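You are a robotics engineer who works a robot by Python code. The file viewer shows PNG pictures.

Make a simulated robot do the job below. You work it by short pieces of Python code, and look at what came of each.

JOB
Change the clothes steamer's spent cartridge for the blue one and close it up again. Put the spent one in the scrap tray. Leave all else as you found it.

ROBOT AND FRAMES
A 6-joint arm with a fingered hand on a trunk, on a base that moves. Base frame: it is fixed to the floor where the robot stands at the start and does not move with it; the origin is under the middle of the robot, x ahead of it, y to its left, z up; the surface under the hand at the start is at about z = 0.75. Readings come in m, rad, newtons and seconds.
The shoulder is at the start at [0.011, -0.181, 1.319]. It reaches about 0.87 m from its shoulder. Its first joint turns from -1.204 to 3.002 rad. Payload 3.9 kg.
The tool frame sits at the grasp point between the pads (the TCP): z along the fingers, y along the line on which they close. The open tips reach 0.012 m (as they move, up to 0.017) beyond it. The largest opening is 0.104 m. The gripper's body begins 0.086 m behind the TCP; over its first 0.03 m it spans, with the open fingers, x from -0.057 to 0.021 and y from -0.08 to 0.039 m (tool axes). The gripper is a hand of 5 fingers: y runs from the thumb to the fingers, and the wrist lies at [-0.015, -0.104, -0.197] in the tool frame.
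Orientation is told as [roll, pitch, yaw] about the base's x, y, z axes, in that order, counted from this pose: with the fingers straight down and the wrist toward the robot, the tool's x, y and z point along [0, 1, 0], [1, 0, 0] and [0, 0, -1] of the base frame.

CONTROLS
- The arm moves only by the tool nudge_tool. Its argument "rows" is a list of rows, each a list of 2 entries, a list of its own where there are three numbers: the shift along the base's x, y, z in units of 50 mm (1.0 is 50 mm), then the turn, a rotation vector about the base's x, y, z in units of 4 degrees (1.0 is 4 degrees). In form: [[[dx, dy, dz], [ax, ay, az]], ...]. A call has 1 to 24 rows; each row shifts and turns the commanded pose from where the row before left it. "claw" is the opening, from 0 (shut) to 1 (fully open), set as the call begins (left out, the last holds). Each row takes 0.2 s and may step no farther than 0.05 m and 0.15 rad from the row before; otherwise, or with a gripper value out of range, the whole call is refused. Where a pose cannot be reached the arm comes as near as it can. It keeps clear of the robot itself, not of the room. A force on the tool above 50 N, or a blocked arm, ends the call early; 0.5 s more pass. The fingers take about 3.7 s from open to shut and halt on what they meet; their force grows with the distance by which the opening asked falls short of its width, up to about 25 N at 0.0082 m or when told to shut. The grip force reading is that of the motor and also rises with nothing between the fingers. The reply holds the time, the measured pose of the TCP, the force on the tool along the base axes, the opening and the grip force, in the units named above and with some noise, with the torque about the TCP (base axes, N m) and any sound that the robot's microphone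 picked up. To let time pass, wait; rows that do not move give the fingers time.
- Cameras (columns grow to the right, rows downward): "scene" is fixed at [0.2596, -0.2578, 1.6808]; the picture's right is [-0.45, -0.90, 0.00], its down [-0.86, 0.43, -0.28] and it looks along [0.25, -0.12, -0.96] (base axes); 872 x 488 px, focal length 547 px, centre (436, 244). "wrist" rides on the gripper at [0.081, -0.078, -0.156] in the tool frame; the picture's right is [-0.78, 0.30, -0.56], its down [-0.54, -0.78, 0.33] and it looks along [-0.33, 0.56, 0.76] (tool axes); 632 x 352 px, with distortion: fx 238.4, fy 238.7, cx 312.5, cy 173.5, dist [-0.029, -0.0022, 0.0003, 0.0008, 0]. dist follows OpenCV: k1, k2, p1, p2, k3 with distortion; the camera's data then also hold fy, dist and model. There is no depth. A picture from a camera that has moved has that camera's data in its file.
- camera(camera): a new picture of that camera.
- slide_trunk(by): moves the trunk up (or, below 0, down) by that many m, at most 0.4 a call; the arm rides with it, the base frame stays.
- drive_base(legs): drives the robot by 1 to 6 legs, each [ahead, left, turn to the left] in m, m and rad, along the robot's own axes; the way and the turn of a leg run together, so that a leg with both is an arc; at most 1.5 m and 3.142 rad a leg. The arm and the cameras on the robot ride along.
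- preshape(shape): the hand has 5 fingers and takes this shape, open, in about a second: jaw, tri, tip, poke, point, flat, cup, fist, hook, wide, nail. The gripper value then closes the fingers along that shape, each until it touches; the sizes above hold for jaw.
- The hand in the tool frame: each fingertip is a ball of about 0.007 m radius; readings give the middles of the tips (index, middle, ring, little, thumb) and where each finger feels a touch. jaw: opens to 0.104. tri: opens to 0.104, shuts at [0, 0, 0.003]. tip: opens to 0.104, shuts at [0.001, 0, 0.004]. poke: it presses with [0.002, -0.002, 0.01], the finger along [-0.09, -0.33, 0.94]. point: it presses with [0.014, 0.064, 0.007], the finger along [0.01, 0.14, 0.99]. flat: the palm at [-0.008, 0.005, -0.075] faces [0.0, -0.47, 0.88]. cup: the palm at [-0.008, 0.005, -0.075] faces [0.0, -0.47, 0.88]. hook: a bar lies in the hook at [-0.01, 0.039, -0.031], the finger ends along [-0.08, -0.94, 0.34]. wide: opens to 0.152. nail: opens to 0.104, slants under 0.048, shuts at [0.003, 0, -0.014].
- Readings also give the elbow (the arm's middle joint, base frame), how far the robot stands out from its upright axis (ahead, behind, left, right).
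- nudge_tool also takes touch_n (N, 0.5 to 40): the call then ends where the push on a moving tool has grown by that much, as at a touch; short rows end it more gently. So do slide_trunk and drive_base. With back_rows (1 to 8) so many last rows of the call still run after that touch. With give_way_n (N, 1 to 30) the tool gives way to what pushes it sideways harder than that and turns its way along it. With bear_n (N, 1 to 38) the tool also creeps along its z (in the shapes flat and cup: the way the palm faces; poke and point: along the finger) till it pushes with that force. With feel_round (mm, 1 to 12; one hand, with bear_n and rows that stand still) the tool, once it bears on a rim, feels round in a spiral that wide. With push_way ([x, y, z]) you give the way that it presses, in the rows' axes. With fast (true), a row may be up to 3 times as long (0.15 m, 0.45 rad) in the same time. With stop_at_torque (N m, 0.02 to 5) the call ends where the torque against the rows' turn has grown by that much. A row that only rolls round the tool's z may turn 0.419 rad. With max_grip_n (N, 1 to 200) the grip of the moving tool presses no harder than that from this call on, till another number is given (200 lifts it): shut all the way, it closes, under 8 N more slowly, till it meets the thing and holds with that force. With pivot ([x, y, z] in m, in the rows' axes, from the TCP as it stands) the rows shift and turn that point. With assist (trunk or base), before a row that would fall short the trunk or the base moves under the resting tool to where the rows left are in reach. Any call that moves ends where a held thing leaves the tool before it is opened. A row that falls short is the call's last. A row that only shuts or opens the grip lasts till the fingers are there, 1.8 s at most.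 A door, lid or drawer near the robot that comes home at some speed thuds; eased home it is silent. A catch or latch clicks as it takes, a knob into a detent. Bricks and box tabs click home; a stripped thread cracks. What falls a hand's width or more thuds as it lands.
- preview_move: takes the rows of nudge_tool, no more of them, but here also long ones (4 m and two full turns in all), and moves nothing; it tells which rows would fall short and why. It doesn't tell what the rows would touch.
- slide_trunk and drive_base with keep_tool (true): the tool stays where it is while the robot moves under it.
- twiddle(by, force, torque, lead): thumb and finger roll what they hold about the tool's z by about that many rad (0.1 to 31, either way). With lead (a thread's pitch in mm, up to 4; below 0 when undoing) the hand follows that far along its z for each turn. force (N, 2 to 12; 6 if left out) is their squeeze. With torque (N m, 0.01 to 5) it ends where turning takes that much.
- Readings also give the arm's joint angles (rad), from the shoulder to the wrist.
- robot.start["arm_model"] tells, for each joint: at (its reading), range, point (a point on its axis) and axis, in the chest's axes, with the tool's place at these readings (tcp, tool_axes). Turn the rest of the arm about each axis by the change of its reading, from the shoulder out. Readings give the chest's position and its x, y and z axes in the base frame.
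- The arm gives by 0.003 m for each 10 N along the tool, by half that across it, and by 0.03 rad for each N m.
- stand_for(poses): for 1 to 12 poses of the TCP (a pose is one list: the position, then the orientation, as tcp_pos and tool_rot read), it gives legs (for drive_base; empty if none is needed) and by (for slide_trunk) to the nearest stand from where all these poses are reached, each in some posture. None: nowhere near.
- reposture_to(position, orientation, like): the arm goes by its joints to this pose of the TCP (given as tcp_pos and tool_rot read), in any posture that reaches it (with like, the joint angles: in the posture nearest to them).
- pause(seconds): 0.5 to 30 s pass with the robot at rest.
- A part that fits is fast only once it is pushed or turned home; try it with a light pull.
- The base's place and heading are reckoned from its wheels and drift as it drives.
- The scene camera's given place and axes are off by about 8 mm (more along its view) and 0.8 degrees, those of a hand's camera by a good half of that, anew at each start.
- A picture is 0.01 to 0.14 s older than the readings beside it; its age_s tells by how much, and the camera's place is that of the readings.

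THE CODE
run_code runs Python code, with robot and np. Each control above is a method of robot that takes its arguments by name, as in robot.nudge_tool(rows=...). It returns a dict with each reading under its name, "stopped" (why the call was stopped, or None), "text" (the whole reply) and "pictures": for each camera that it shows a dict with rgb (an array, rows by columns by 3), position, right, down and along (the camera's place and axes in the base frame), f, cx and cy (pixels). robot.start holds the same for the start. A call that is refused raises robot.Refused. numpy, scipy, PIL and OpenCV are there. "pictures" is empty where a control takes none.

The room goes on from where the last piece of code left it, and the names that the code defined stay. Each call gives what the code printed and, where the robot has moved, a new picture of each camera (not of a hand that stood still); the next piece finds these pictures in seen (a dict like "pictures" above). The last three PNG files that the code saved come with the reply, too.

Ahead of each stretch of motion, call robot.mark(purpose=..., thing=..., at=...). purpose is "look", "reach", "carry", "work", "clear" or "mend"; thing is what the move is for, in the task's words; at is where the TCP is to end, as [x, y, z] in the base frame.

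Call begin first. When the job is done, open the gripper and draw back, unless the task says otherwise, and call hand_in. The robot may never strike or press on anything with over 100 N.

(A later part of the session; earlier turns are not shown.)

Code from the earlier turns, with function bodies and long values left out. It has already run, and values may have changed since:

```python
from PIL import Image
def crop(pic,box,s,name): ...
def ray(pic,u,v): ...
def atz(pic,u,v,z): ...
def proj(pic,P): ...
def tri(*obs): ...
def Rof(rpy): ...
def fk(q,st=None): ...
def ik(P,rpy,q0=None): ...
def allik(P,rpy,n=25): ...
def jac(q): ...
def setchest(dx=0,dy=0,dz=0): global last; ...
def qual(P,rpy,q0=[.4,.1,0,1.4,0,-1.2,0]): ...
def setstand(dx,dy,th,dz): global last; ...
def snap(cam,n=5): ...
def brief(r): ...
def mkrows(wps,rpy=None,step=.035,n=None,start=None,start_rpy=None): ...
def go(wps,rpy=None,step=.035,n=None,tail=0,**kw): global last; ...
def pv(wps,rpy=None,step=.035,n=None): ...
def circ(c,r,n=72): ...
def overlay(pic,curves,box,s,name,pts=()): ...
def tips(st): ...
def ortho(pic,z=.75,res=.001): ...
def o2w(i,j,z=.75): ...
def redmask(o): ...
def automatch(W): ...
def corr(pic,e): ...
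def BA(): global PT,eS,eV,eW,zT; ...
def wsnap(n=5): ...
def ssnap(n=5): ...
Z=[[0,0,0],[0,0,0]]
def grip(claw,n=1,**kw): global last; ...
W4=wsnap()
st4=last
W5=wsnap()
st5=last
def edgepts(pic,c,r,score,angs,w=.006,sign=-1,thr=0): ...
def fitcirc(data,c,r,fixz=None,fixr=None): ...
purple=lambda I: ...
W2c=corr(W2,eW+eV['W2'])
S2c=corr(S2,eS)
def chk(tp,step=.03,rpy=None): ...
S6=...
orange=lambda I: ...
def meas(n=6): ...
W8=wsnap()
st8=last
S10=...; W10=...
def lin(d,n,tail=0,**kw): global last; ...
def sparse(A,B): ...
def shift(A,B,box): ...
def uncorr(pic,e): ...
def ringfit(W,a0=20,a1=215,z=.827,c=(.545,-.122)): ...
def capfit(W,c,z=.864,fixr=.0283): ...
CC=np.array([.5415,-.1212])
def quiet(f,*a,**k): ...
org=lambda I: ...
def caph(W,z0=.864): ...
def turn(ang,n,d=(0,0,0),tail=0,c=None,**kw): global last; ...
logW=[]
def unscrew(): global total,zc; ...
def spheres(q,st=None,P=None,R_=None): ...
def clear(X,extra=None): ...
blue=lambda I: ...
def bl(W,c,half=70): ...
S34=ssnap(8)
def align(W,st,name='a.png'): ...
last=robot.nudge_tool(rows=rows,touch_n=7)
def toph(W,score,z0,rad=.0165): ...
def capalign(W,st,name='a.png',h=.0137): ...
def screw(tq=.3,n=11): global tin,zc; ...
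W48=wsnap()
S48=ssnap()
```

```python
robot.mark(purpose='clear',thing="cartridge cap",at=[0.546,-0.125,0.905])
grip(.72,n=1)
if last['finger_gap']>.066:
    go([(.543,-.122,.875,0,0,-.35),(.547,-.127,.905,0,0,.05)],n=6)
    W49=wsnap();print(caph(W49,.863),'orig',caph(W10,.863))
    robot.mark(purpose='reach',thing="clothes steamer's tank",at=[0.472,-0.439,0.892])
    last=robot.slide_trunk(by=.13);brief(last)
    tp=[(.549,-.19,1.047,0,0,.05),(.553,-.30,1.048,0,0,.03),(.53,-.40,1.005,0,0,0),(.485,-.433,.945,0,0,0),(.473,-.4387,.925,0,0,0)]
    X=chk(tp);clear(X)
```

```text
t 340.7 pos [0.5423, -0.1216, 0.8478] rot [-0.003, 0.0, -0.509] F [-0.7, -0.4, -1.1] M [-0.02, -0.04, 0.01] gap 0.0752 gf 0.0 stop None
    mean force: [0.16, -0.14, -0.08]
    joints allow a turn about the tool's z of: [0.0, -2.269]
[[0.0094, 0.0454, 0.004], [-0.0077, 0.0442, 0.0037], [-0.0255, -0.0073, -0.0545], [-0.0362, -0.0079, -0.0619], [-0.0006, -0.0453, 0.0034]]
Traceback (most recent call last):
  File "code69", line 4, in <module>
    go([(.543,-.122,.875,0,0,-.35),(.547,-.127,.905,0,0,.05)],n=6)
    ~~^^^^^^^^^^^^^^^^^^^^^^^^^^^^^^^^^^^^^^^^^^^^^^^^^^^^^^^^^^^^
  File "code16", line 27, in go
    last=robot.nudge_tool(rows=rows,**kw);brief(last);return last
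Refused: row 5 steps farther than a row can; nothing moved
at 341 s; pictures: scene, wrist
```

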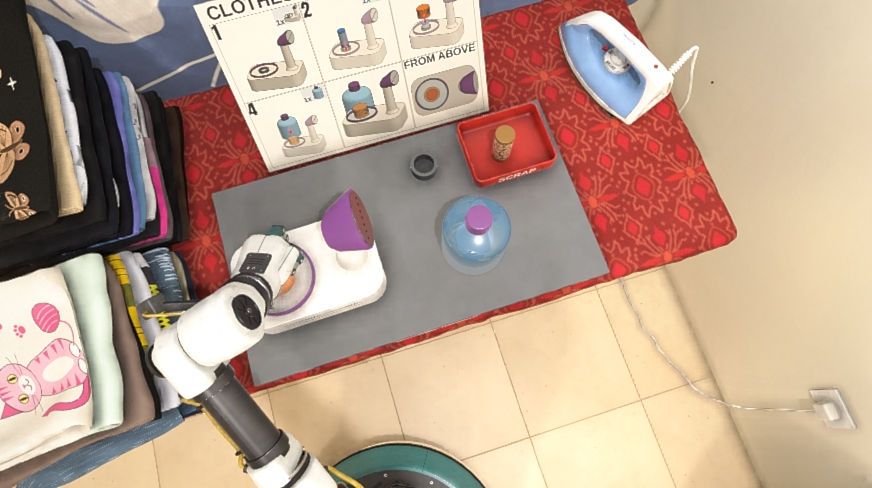

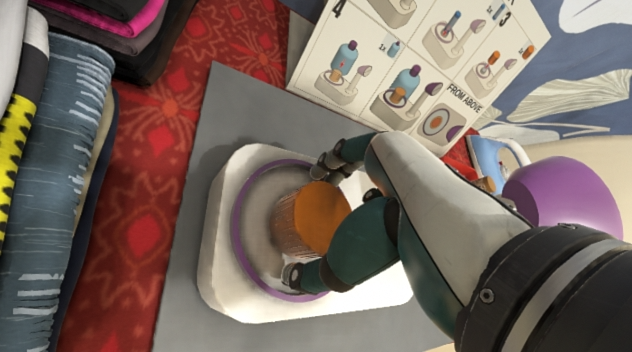

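```python
go([(.543,-.122,.875,0,0,-.26),(.547,-.127,.905,0,0,.05)],n=8)
W49=wsnap();print(caph(W49,.863),'orig',caph(W10,.863))
robot.mark(purpose='reach',thing="clothes steamer's tank",at=[0.472,-0.439,0.892])
last=robot.slide_trunk(by=.13);brief(last)
tp=[(.549,-.19,1.047,0,0,.05),(.553,-.30,1.048,0,0,.03),(.53,-.40,1.005,0,0,0),(.485,-.433,.945,0,0,0),(.473,-.4387,.925,0,0,0)]
X=chk(tp);clear(X)
```

```text
t 342.8 pos [0.5467, -0.128, 0.9026] rot [-0.001, 0.001, 0.056] F [-0.2, -0.7, 0.4] M [0.03, -0.01, 0.0] gap 0.0746 gf 0.0 stop None
    joints allow a turn about the tool's z of: [1.396, -1.571]
(array([ 0.5417, -0.1206,  0.8283]), np.float64(34.38)) orig (array([ 0.5432, -0.1204,  0.829 ]), np.float64(34.43))
t 345.0 pos [0.5477, -0.1288, 1.0325] rot [0.002, -0.007, 0.053] F [-0.3, -0.5, -0.8] M [0.04, 0.01, -0.02] gap 0.0746 gf 0.1 stop None
every row is in reach
n 16 max step 0.027 smin [129, 127, 123, 117, 112, 107, 103, 97, 91, 85, 79, 74, 67, 61, 55, 54, 55] marg 0.32
clear {('hand', 'head'): (0.059, 6), ('hand', 'knob'): (0.024, 16), ('hand', 'tank'): (0.041, 16)}
at 345 s; pictures: scene, wrist
```

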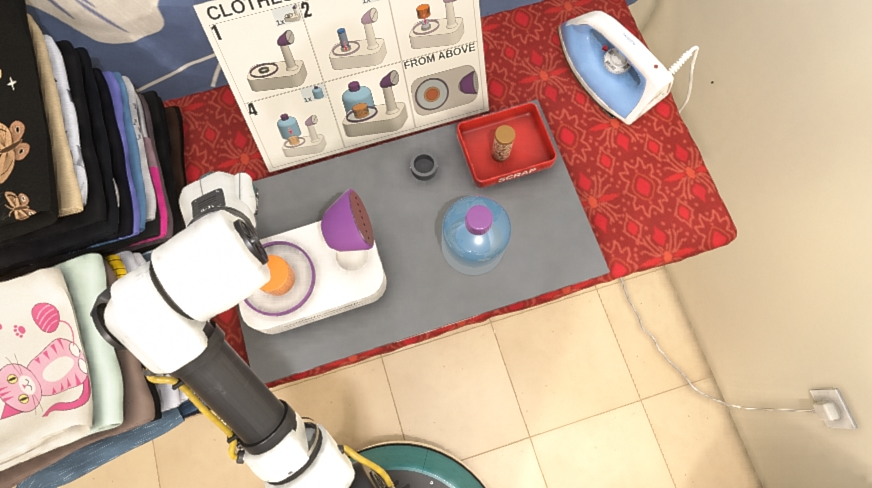

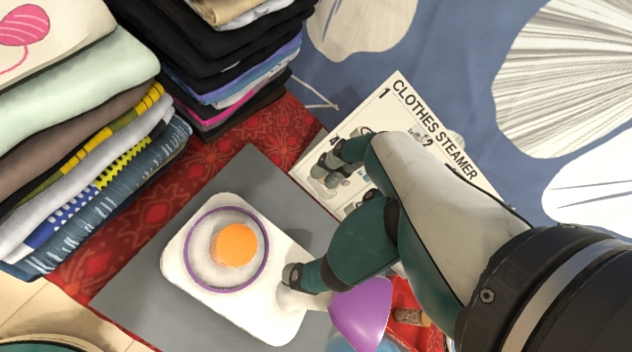

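```python
def knob(W,c,st=None):
    yw=np.arctan2(W['along'][1],W['along'][0])+.54
    k=quiet(fitcirc,[(W,edgepts(W,c,.0195,purple,np.radians(np.arange(-70,50,4))+yw,w=.005,thr=4))],c,.0195,fixz=c[2],fixr=.0195)
    k=np.r_[k[:2],c[2]]
    if st: print('knob',k,'in tool',Rof(st['tool_rot']).T@(k-st['tcp_pos']))
    return k
knob(W4,[.5415,-.12,.968],st4)
k8=knob(W8,[.472,-.439,.9035],st8)
S50=ssnap();print('tank shift',shift(S10,S50,(435,190,520,280)))
tp=[(.549,-.19,1.047,0,0,.05),(.553,-.30,1.048,0,0,.03),(.53,-.40,1.005,0,0,0),(.485,-.433,.95,0,0,0),(k8[0]+.001,k8[1],.922,0,0,0),(k8[0]+.0005,k8[1],.892,0,0,0)]
if pv(tp):
    go(tp,step=.027,claw=.62)
    W51=wsnap();st51=last;k=knob(W51,k8,last)
    overlay(W51,[circ(k,.0195)],(200,140,380,310),6,'a.png',tips(last))
```

```text
knob [ 0.5428 -0.1203  0.968 ] in tool [ 0.0006  0.0003 -0.0121]
knob [ 0.4743 -0.4367  0.9035] in tool [ 0.0019  0.0022 -0.0116]
tank shift (0.988, array([ 0.0499, -0.0335], dtype=float32))
every row is in reach
t 349.1 pos [0.4734, -0.4374, 0.8938] rot [0.006, 0.009, -0.003] F [0.3, -0.1, 0.8] M [-0.03, 0.01, -0.02] gap 0.0635 gf 0.1 stop None
    joints allow a turn about the tool's z of: [2.793, -1.571]
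knob [ 0.4764 -0.4402  0.9035] in tool [-0.0028  0.003  -0.0097]
at 349 s; pictures: scene, wrist, a.png
```

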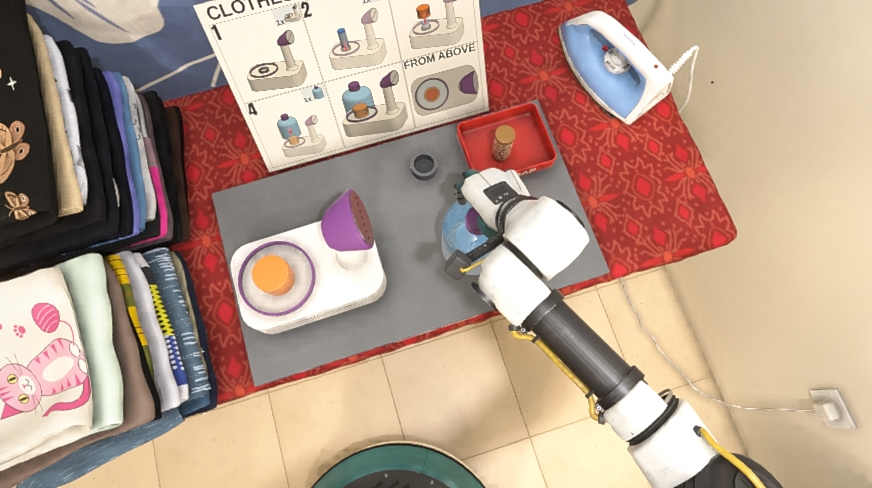

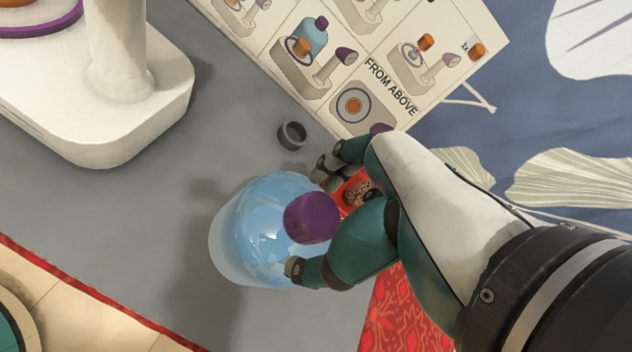

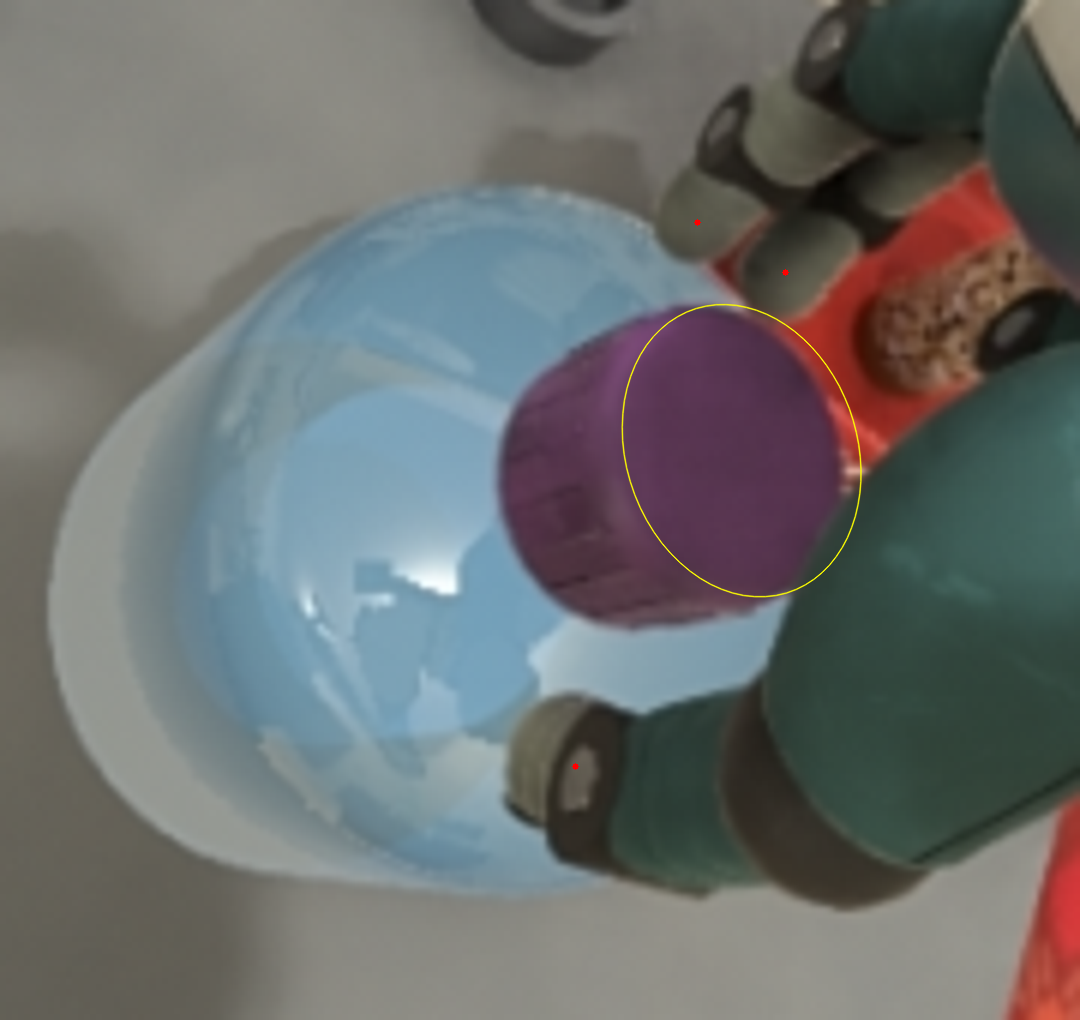

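```python
last=robot.nudge_tool(rows=[[[0,0,-.0016/.05],[-.05,-.1,0]],Z,Z,Z,Z,Z,Z,Z,Z],claw=0);brief(last)
if last['finger_force']<15: grip(0,n=1)
tg2=last;W52=wsnap()
robot.mark(purpose='carry',thing="clothes steamer's tank",at=[0.541,-0.122,0.956])
rp=last['tool_rot'][:2];g=last['tcp_pos']
tc=[(g[0]+.003,g[1],.915,*rp,0),(.505,-.432,.955,*rp,0),(.575,-.40,1.005,*rp,-.03),(.648,-.335,1.03,*rp,-.03),(.655,-.25,1.045,*rp,0),(.605,-.16,1.052,*rp,.1),(.55,-.124,1.04,*rp,.15),(.5415,-.1215,1.016,*rp,.15)]
if last['finger_force']>15 and pv(tc,step=.028):
    go(tc,step=.028)
    W53=wsnap();st53=last
    crop(W53,(180,150,360,320),6,'a.png')
```

```text
t 352.0 pos [0.4748, -0.4365, 0.892] rot [-0.003, 0.0, -0.002] F [0.2, 0.2, -0.4] M [0.0, 0.01, 0.01] gap 0.0312 gf 17.1 stop None
    mean force: [0.22, -0.08, 0.08]
    touch: [[0.0085, 0.0179, 0.0041], [-0.0076, 0.017, 0.004], -, -, [0.0015, -0.0215, 0.0035]]
    joints allow a turn about the tool's z of: [2.793, -1.571]
every row is in reach
t 357.7 pos [0.5406, -0.1203, 1.0179] rot [-0.003, 0.002, 0.149] F [-0.2, -0.4, -1.7] M [0.01, 0.02, -0.01] gap 0.0281 gf 25.0 stop None
    touch: [[0.0085, 0.0183, 0.0038], [-0.0074, 0.0169, 0.0041], -, -, [0.0008, -0.0207, 0.0036]]
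    joints allow a turn about the tool's z of: [1.745, -1.571]
at 358 s; pictures: scene, wrist, a.png
```

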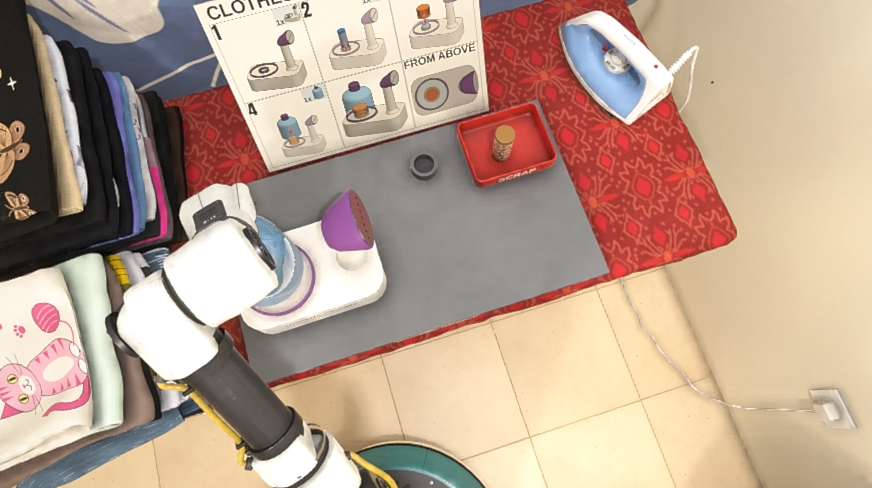

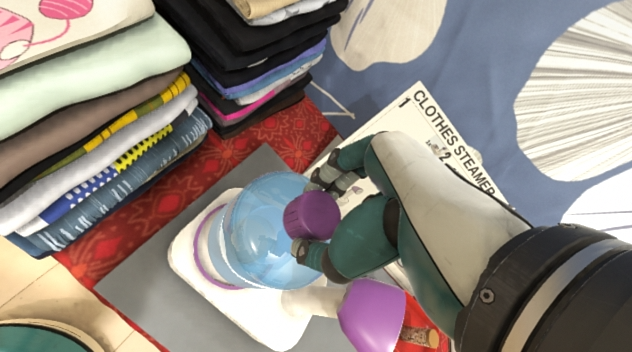

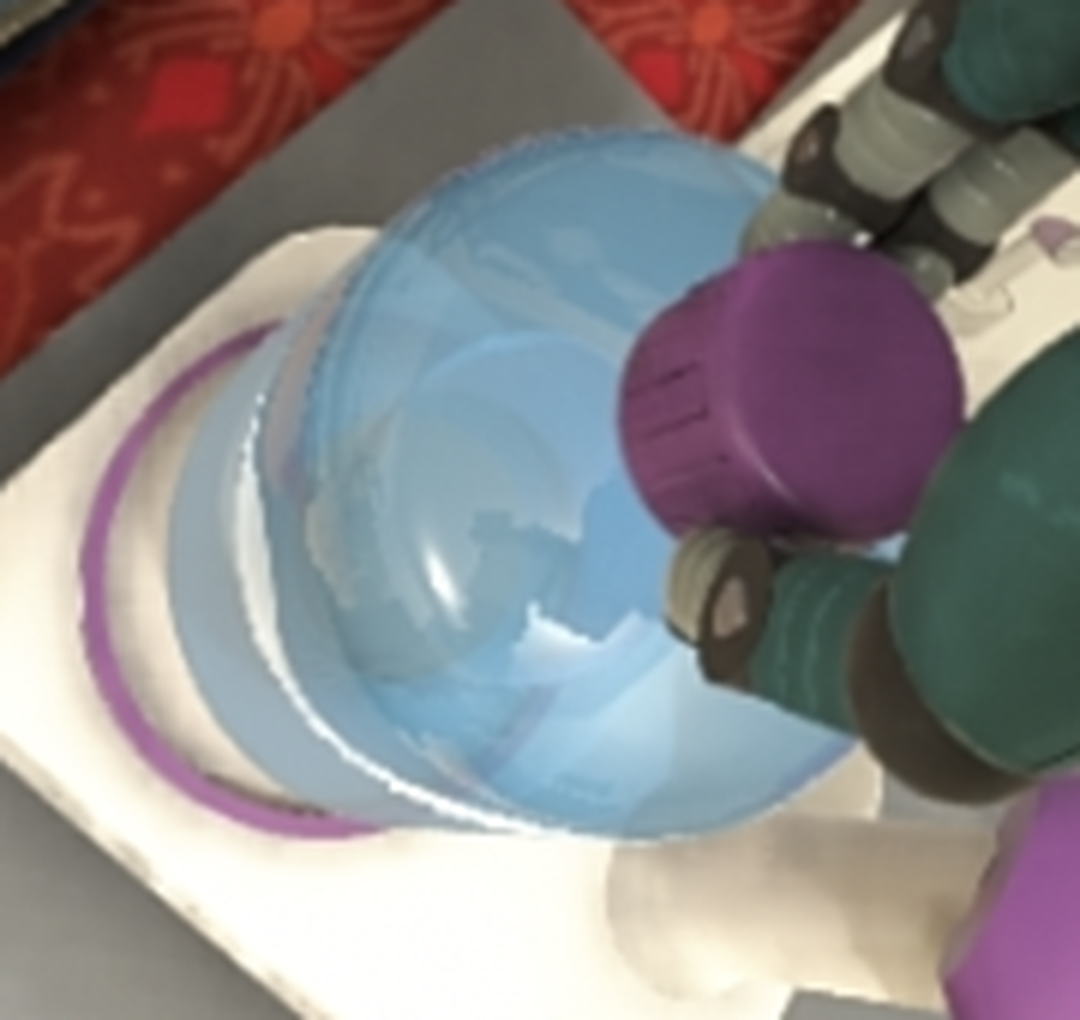

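```python
def tankalign(W,st,name=None,h=.138):
    c=[CC[0],CC[1],.829]
    r=quiet(fitcirc,[(W,edgepts(W,c,.061,purple,np.radians(np.arange(66,205,3)),w=.006,thr=3))],c,.061,fixr=.0611,fixz=.829)
    P=np.array(st['tcp_pos']);R_=Rof(st['tool_rot']);bot=P+R_@[0,0,h]
    uv=edgepts(W,bot,.054,blue,np.radians(np.arange(75,195,3)),w=.006,thr=3)
    b0=quiet(fitcirc,[(W,uv)],bot,.054,fixz=bot[2])
    b=quiet(fitcirc,[(W,uv)],bot,.054,fixz=bot[2],fixr=.054)
    print('ring',r[:2],'bot',b[:2],'free r',b0[3].round(4),'ring-bot',r[:2]-b[:2],'in tool',(R_.T@(np.r_[b[:2],bot[2]]-P))[:2])
    if name: overlay(W,[circ(np.r_[b[:2],bot[2]],.054),circ(np.r_[r[:2],.829],.0611)],(180,150,360,320),6,name)
tankalign(W5,st5);tankalign(W53,st53,'a.png')
```

```text
ring [ 0.5428 -0.1211] bot [ 0.5438 -0.1208] free r 0.055 ring-bot [-0.001  -0.0003] in tool [ 0.0022 -0.0014]
ring [ 0.5424 -0.1204] bot [ 0.5409 -0.1209] free r 0.056 ring-bot [0.0014 0.0004] in tool [-0.0002  0.0005]
at 358 s; pictures: a.png
```

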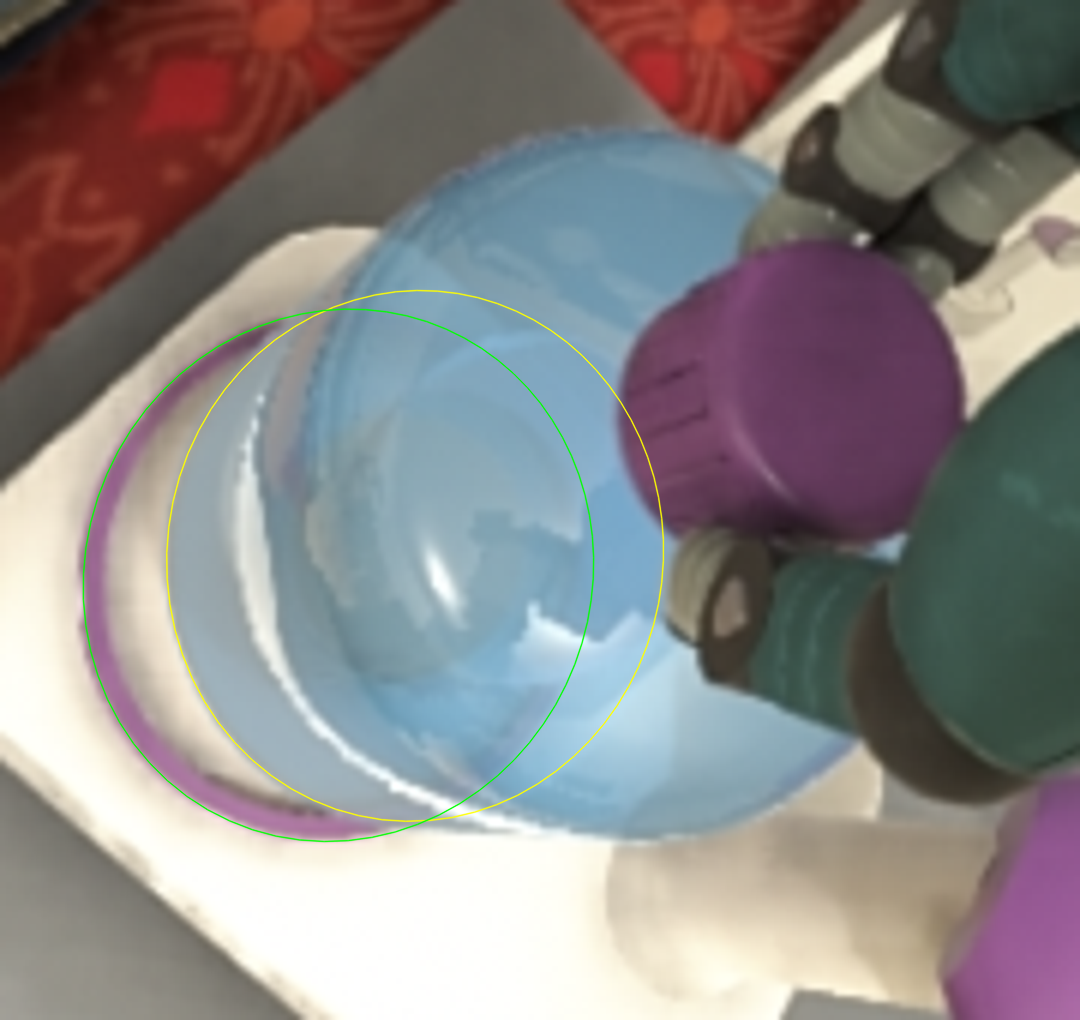

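```python
lin([.001,0,-.045],9,touch_n=3)
W54=wsnap();st54=last;tankalign(W54,st54,'a.png')
```

```text
t 360.0 pos [0.54, -0.1208, 0.9709] rot [-0.003, 0.002, 0.149] F [-0.5, 0.3, -1.3] M [-0.02, -0.01, 0.0] gap 0.0278 gf 24.7 stop None
    touch: [[0.0074, 0.0184, 0.0041], [-0.0067, 0.0168, 0.004], -, -, [-0.0006, -0.02, 0.0029]]
    joints allow a turn about the tool's z of: [0.698, -1.745]
ring [ 0.542  -0.1203] bot [ 0.54   -0.1218] free r 0.0564 ring-bot [0.0021 0.0015] in tool [-0.0006  0.0001]
at 360 s; pictures: scene, wrist, a.png
```

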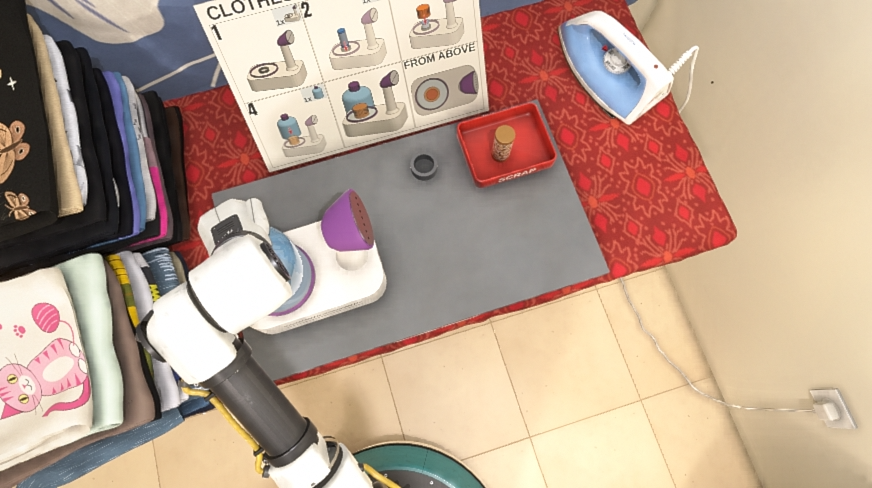

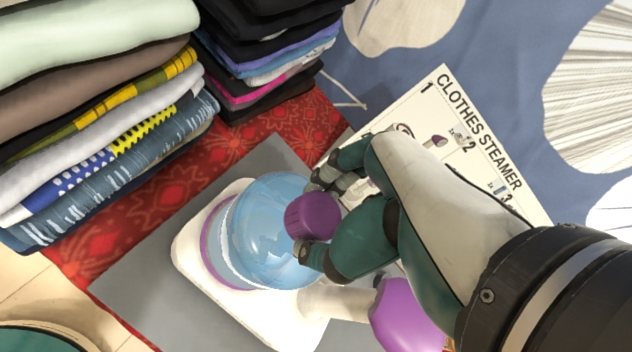

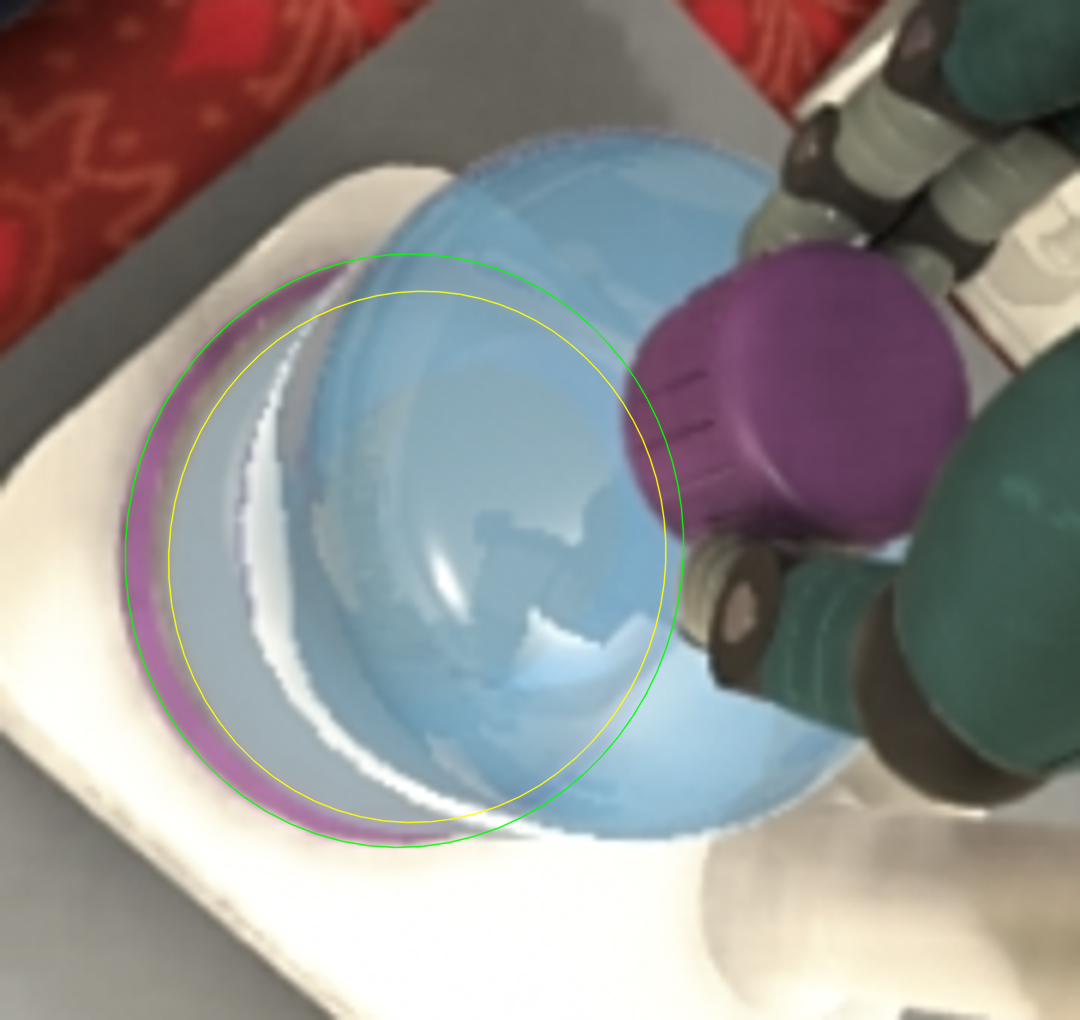

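```python
rows=[[[.0009/.05,.0008/.05,-.0005/.05],[0,0,0]]]*2+[[[0,0,-.0018/.05],[0,0,0]]]*13
last=robot.nudge_tool(rows=rows,touch_n=5);brief(last)
W55=wsnap();st55=last
Image.fromarray(np.hstack([overlay(W,[],(180,150,360,320),4,None) for W in (W4,W55)])).save('a.png')
```

```text
t 363.1 pos [0.5433, -0.1179, 0.9559] rot [-0.003, 0.002, 0.149] F [-1.3, -0.8, 1.2] M [0.0, 0.0, -0.01] gap 0.0282 gf 25.0 stop stopped in row 13: the force on the tool changed by as much as was asked; the commanded pose now lies on the row's line, as far along as the tool got
    touch: [[0.0078, 0.0177, 0.004], [-0.0068, 0.0164, 0.0042], -, -, [0.0013, -0.0207, 0.0025]]
    joints allow a turn about the tool's z of: [0.698, -2.094]
    stopped in row 13: the force on the tool changed by as much as was asked; the commanded pose now lies on the row's line, as far along as the tool got
at 363 s; pictures: scene, wrist, a.png
```

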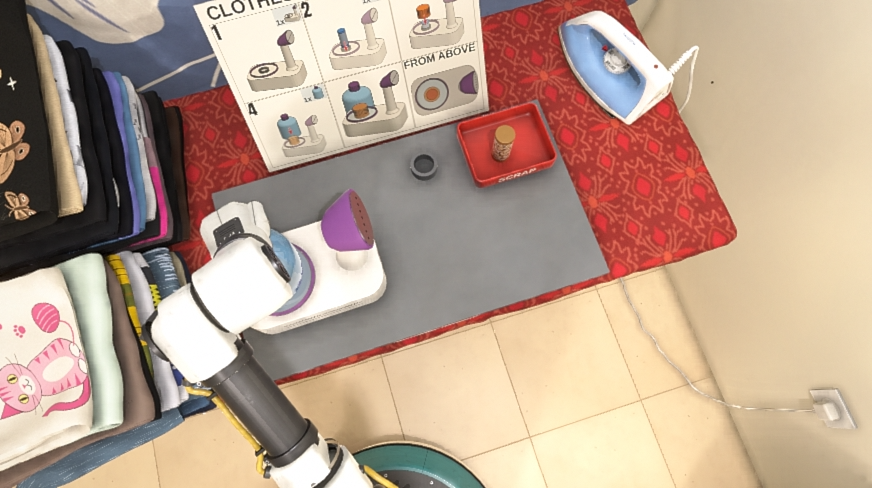

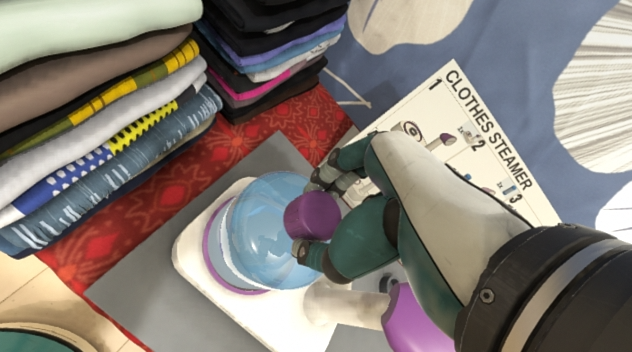

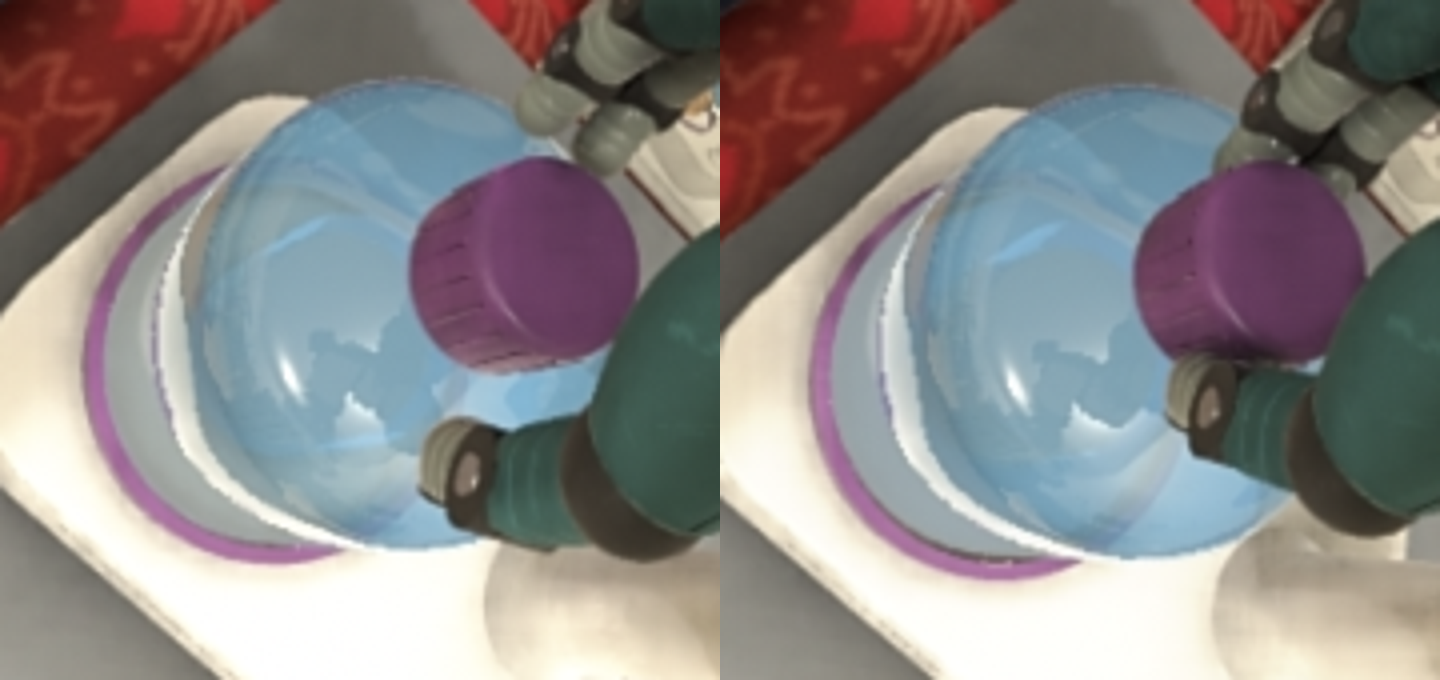

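```python
robot.mark(purpose='clear',thing="clothes steamer's tank",at=[0.53,-0.40,1.07])
grip(.6,n=1)
tp=[(.543,-.119,1.0,0,0,.15),(.543,-.16,1.055,0,0,.15),(.54,-.28,1.07,0,0,.15),(.53,-.40,1.07,0,0,.15)]
if last['finger_gap']>.052 and pv(tp):
    go(tp,step=.03,claw=1.0)
    W56=wsnap();S56=ssnap()
    print('steamer',shift(S2c,S56,(345,180,395,300)),'knob',shift(S2c,S56,(228,236,272,278)),'tray',shift(S10,S34,(530,100,565,175)))
    Image.fromarray(np.hstack([overlay(S,[],(210,180,400,340),4,None) for S in (S2c,S56)])).save('a.png')
    Image.fromarray(np.hstack([overlay(W,[],(0,0,220,240),3,None) for W in (W2c,W56)])).save('b.png')
```

```text
t 364.5 pos [0.5425, -0.118, 0.955] rot [-0.003, 0.002, 0.149] F [0.3, 0.3, 0.6] M [-0.03, 0.0, -0.03] gap 0.0636 gf 0.1 stop None
    mean force: [-0.11, -0.33, 0.52]
    joints allow a turn about the tool's z of: [0.698, -2.094]
[[0.0078, 0.0373, 0.004], [-0.0096, 0.039, 0.0045], [-0.025, -0.0066, -0.057], [-0.0367, -0.0079, -0.063], [-0.0006, -0.0401, 0.0032]]
every row is in reach
t 368.6 pos [0.5322, -0.3996, 1.0728] rot [-0.003, 0.0, 0.149] F [0.1, 0.0, 0.1] M [0.0, 0.03, -0.01] gap 0.0977 gf 0.0 stop None
    joints allow a turn about the tool's z of: [1.571, -1.222]
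steamer (0.994, array([ 0.5094, -0.0256], dtype=float32)) knob (0.929, array([-0.2742,  1.2243], dtype=float32)) tray (0.999, array([ 0.0227, -0.0074], dtype=float32))
at 370 s; pictures: scene, wrist, a.png, b.png
```

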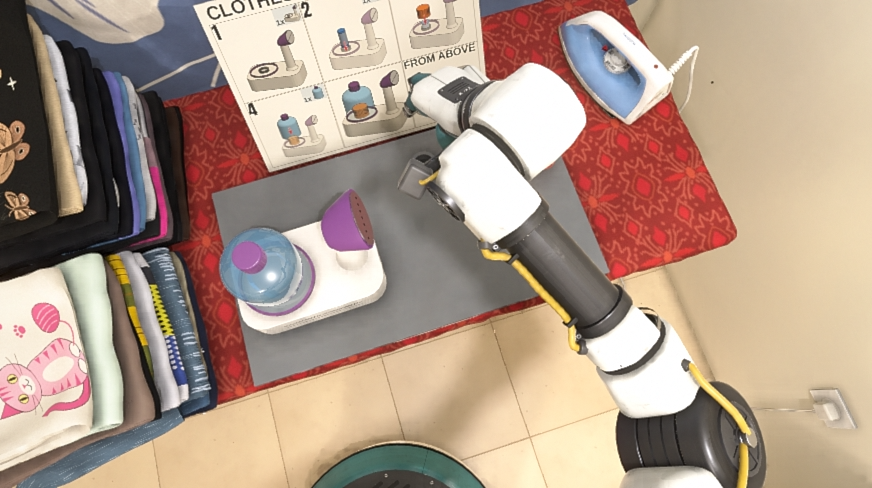

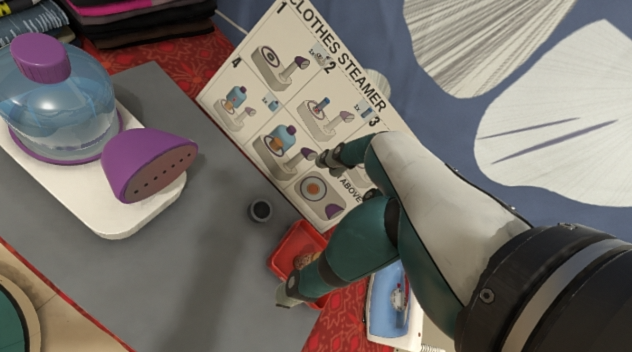

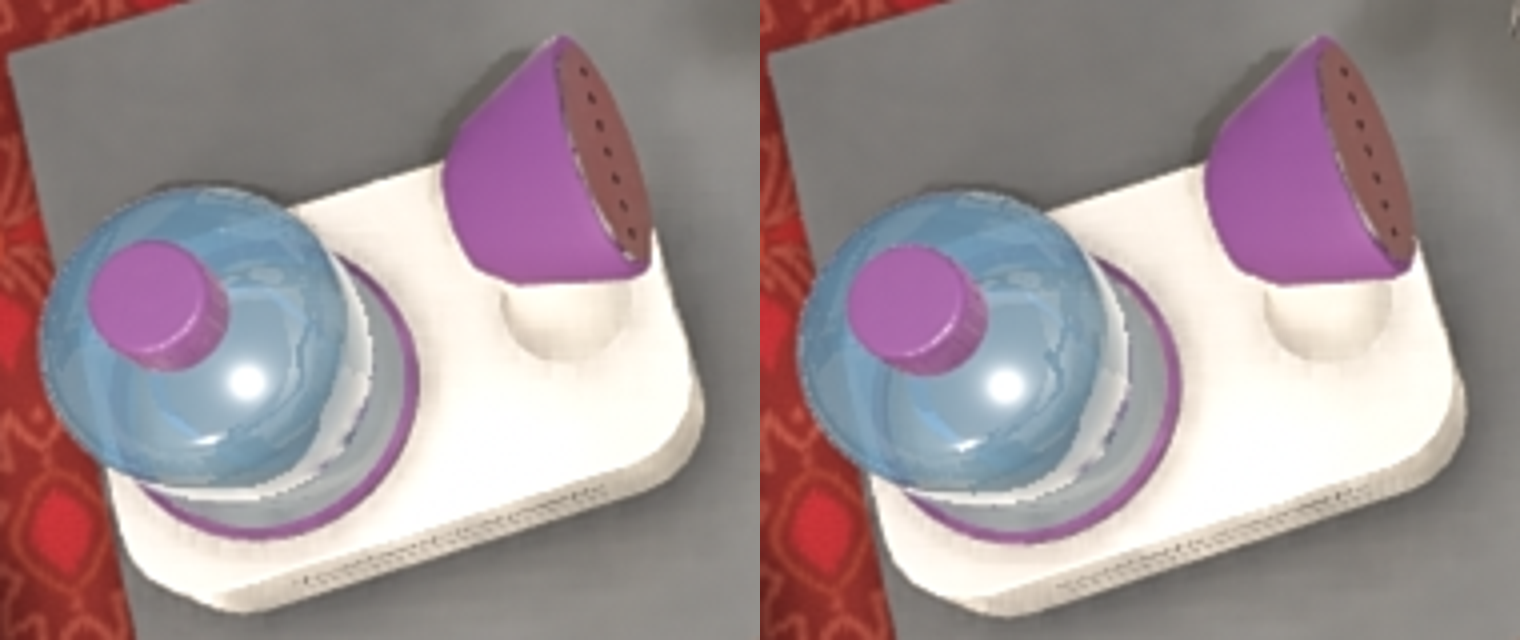

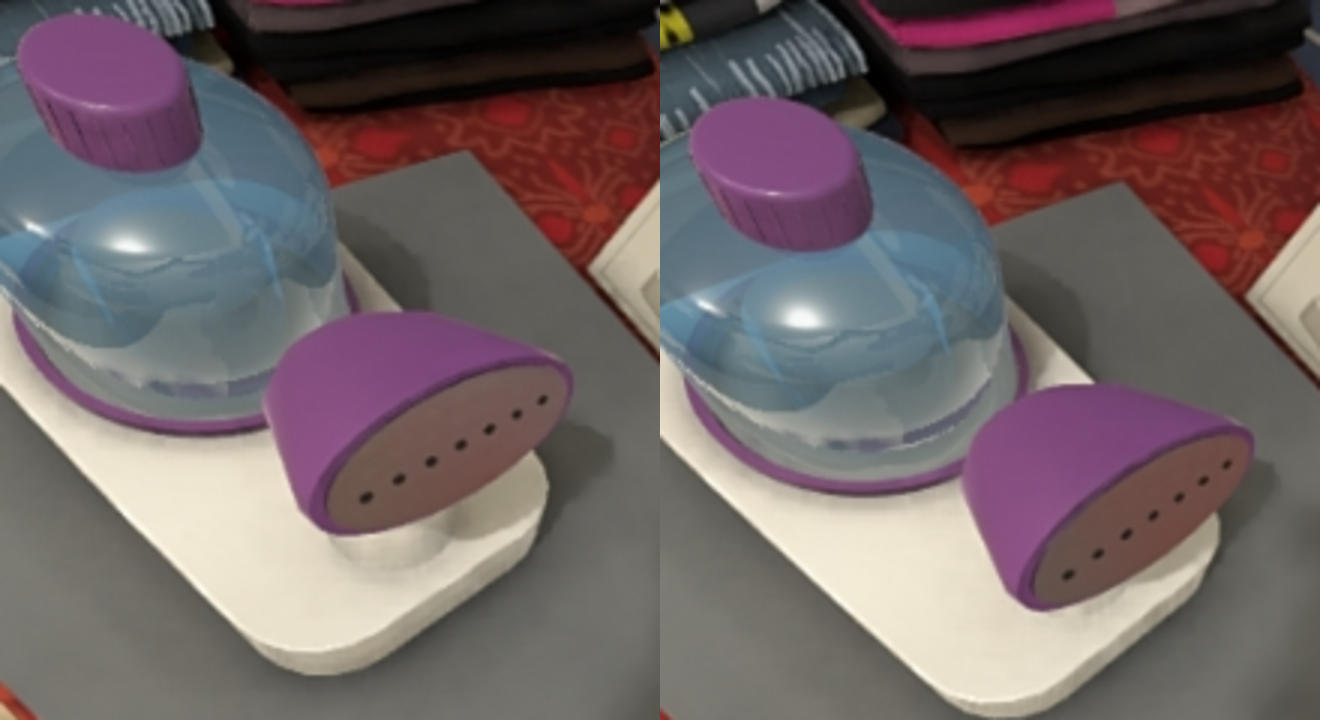

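Request:
hand_in()

```text
Handed in.
```

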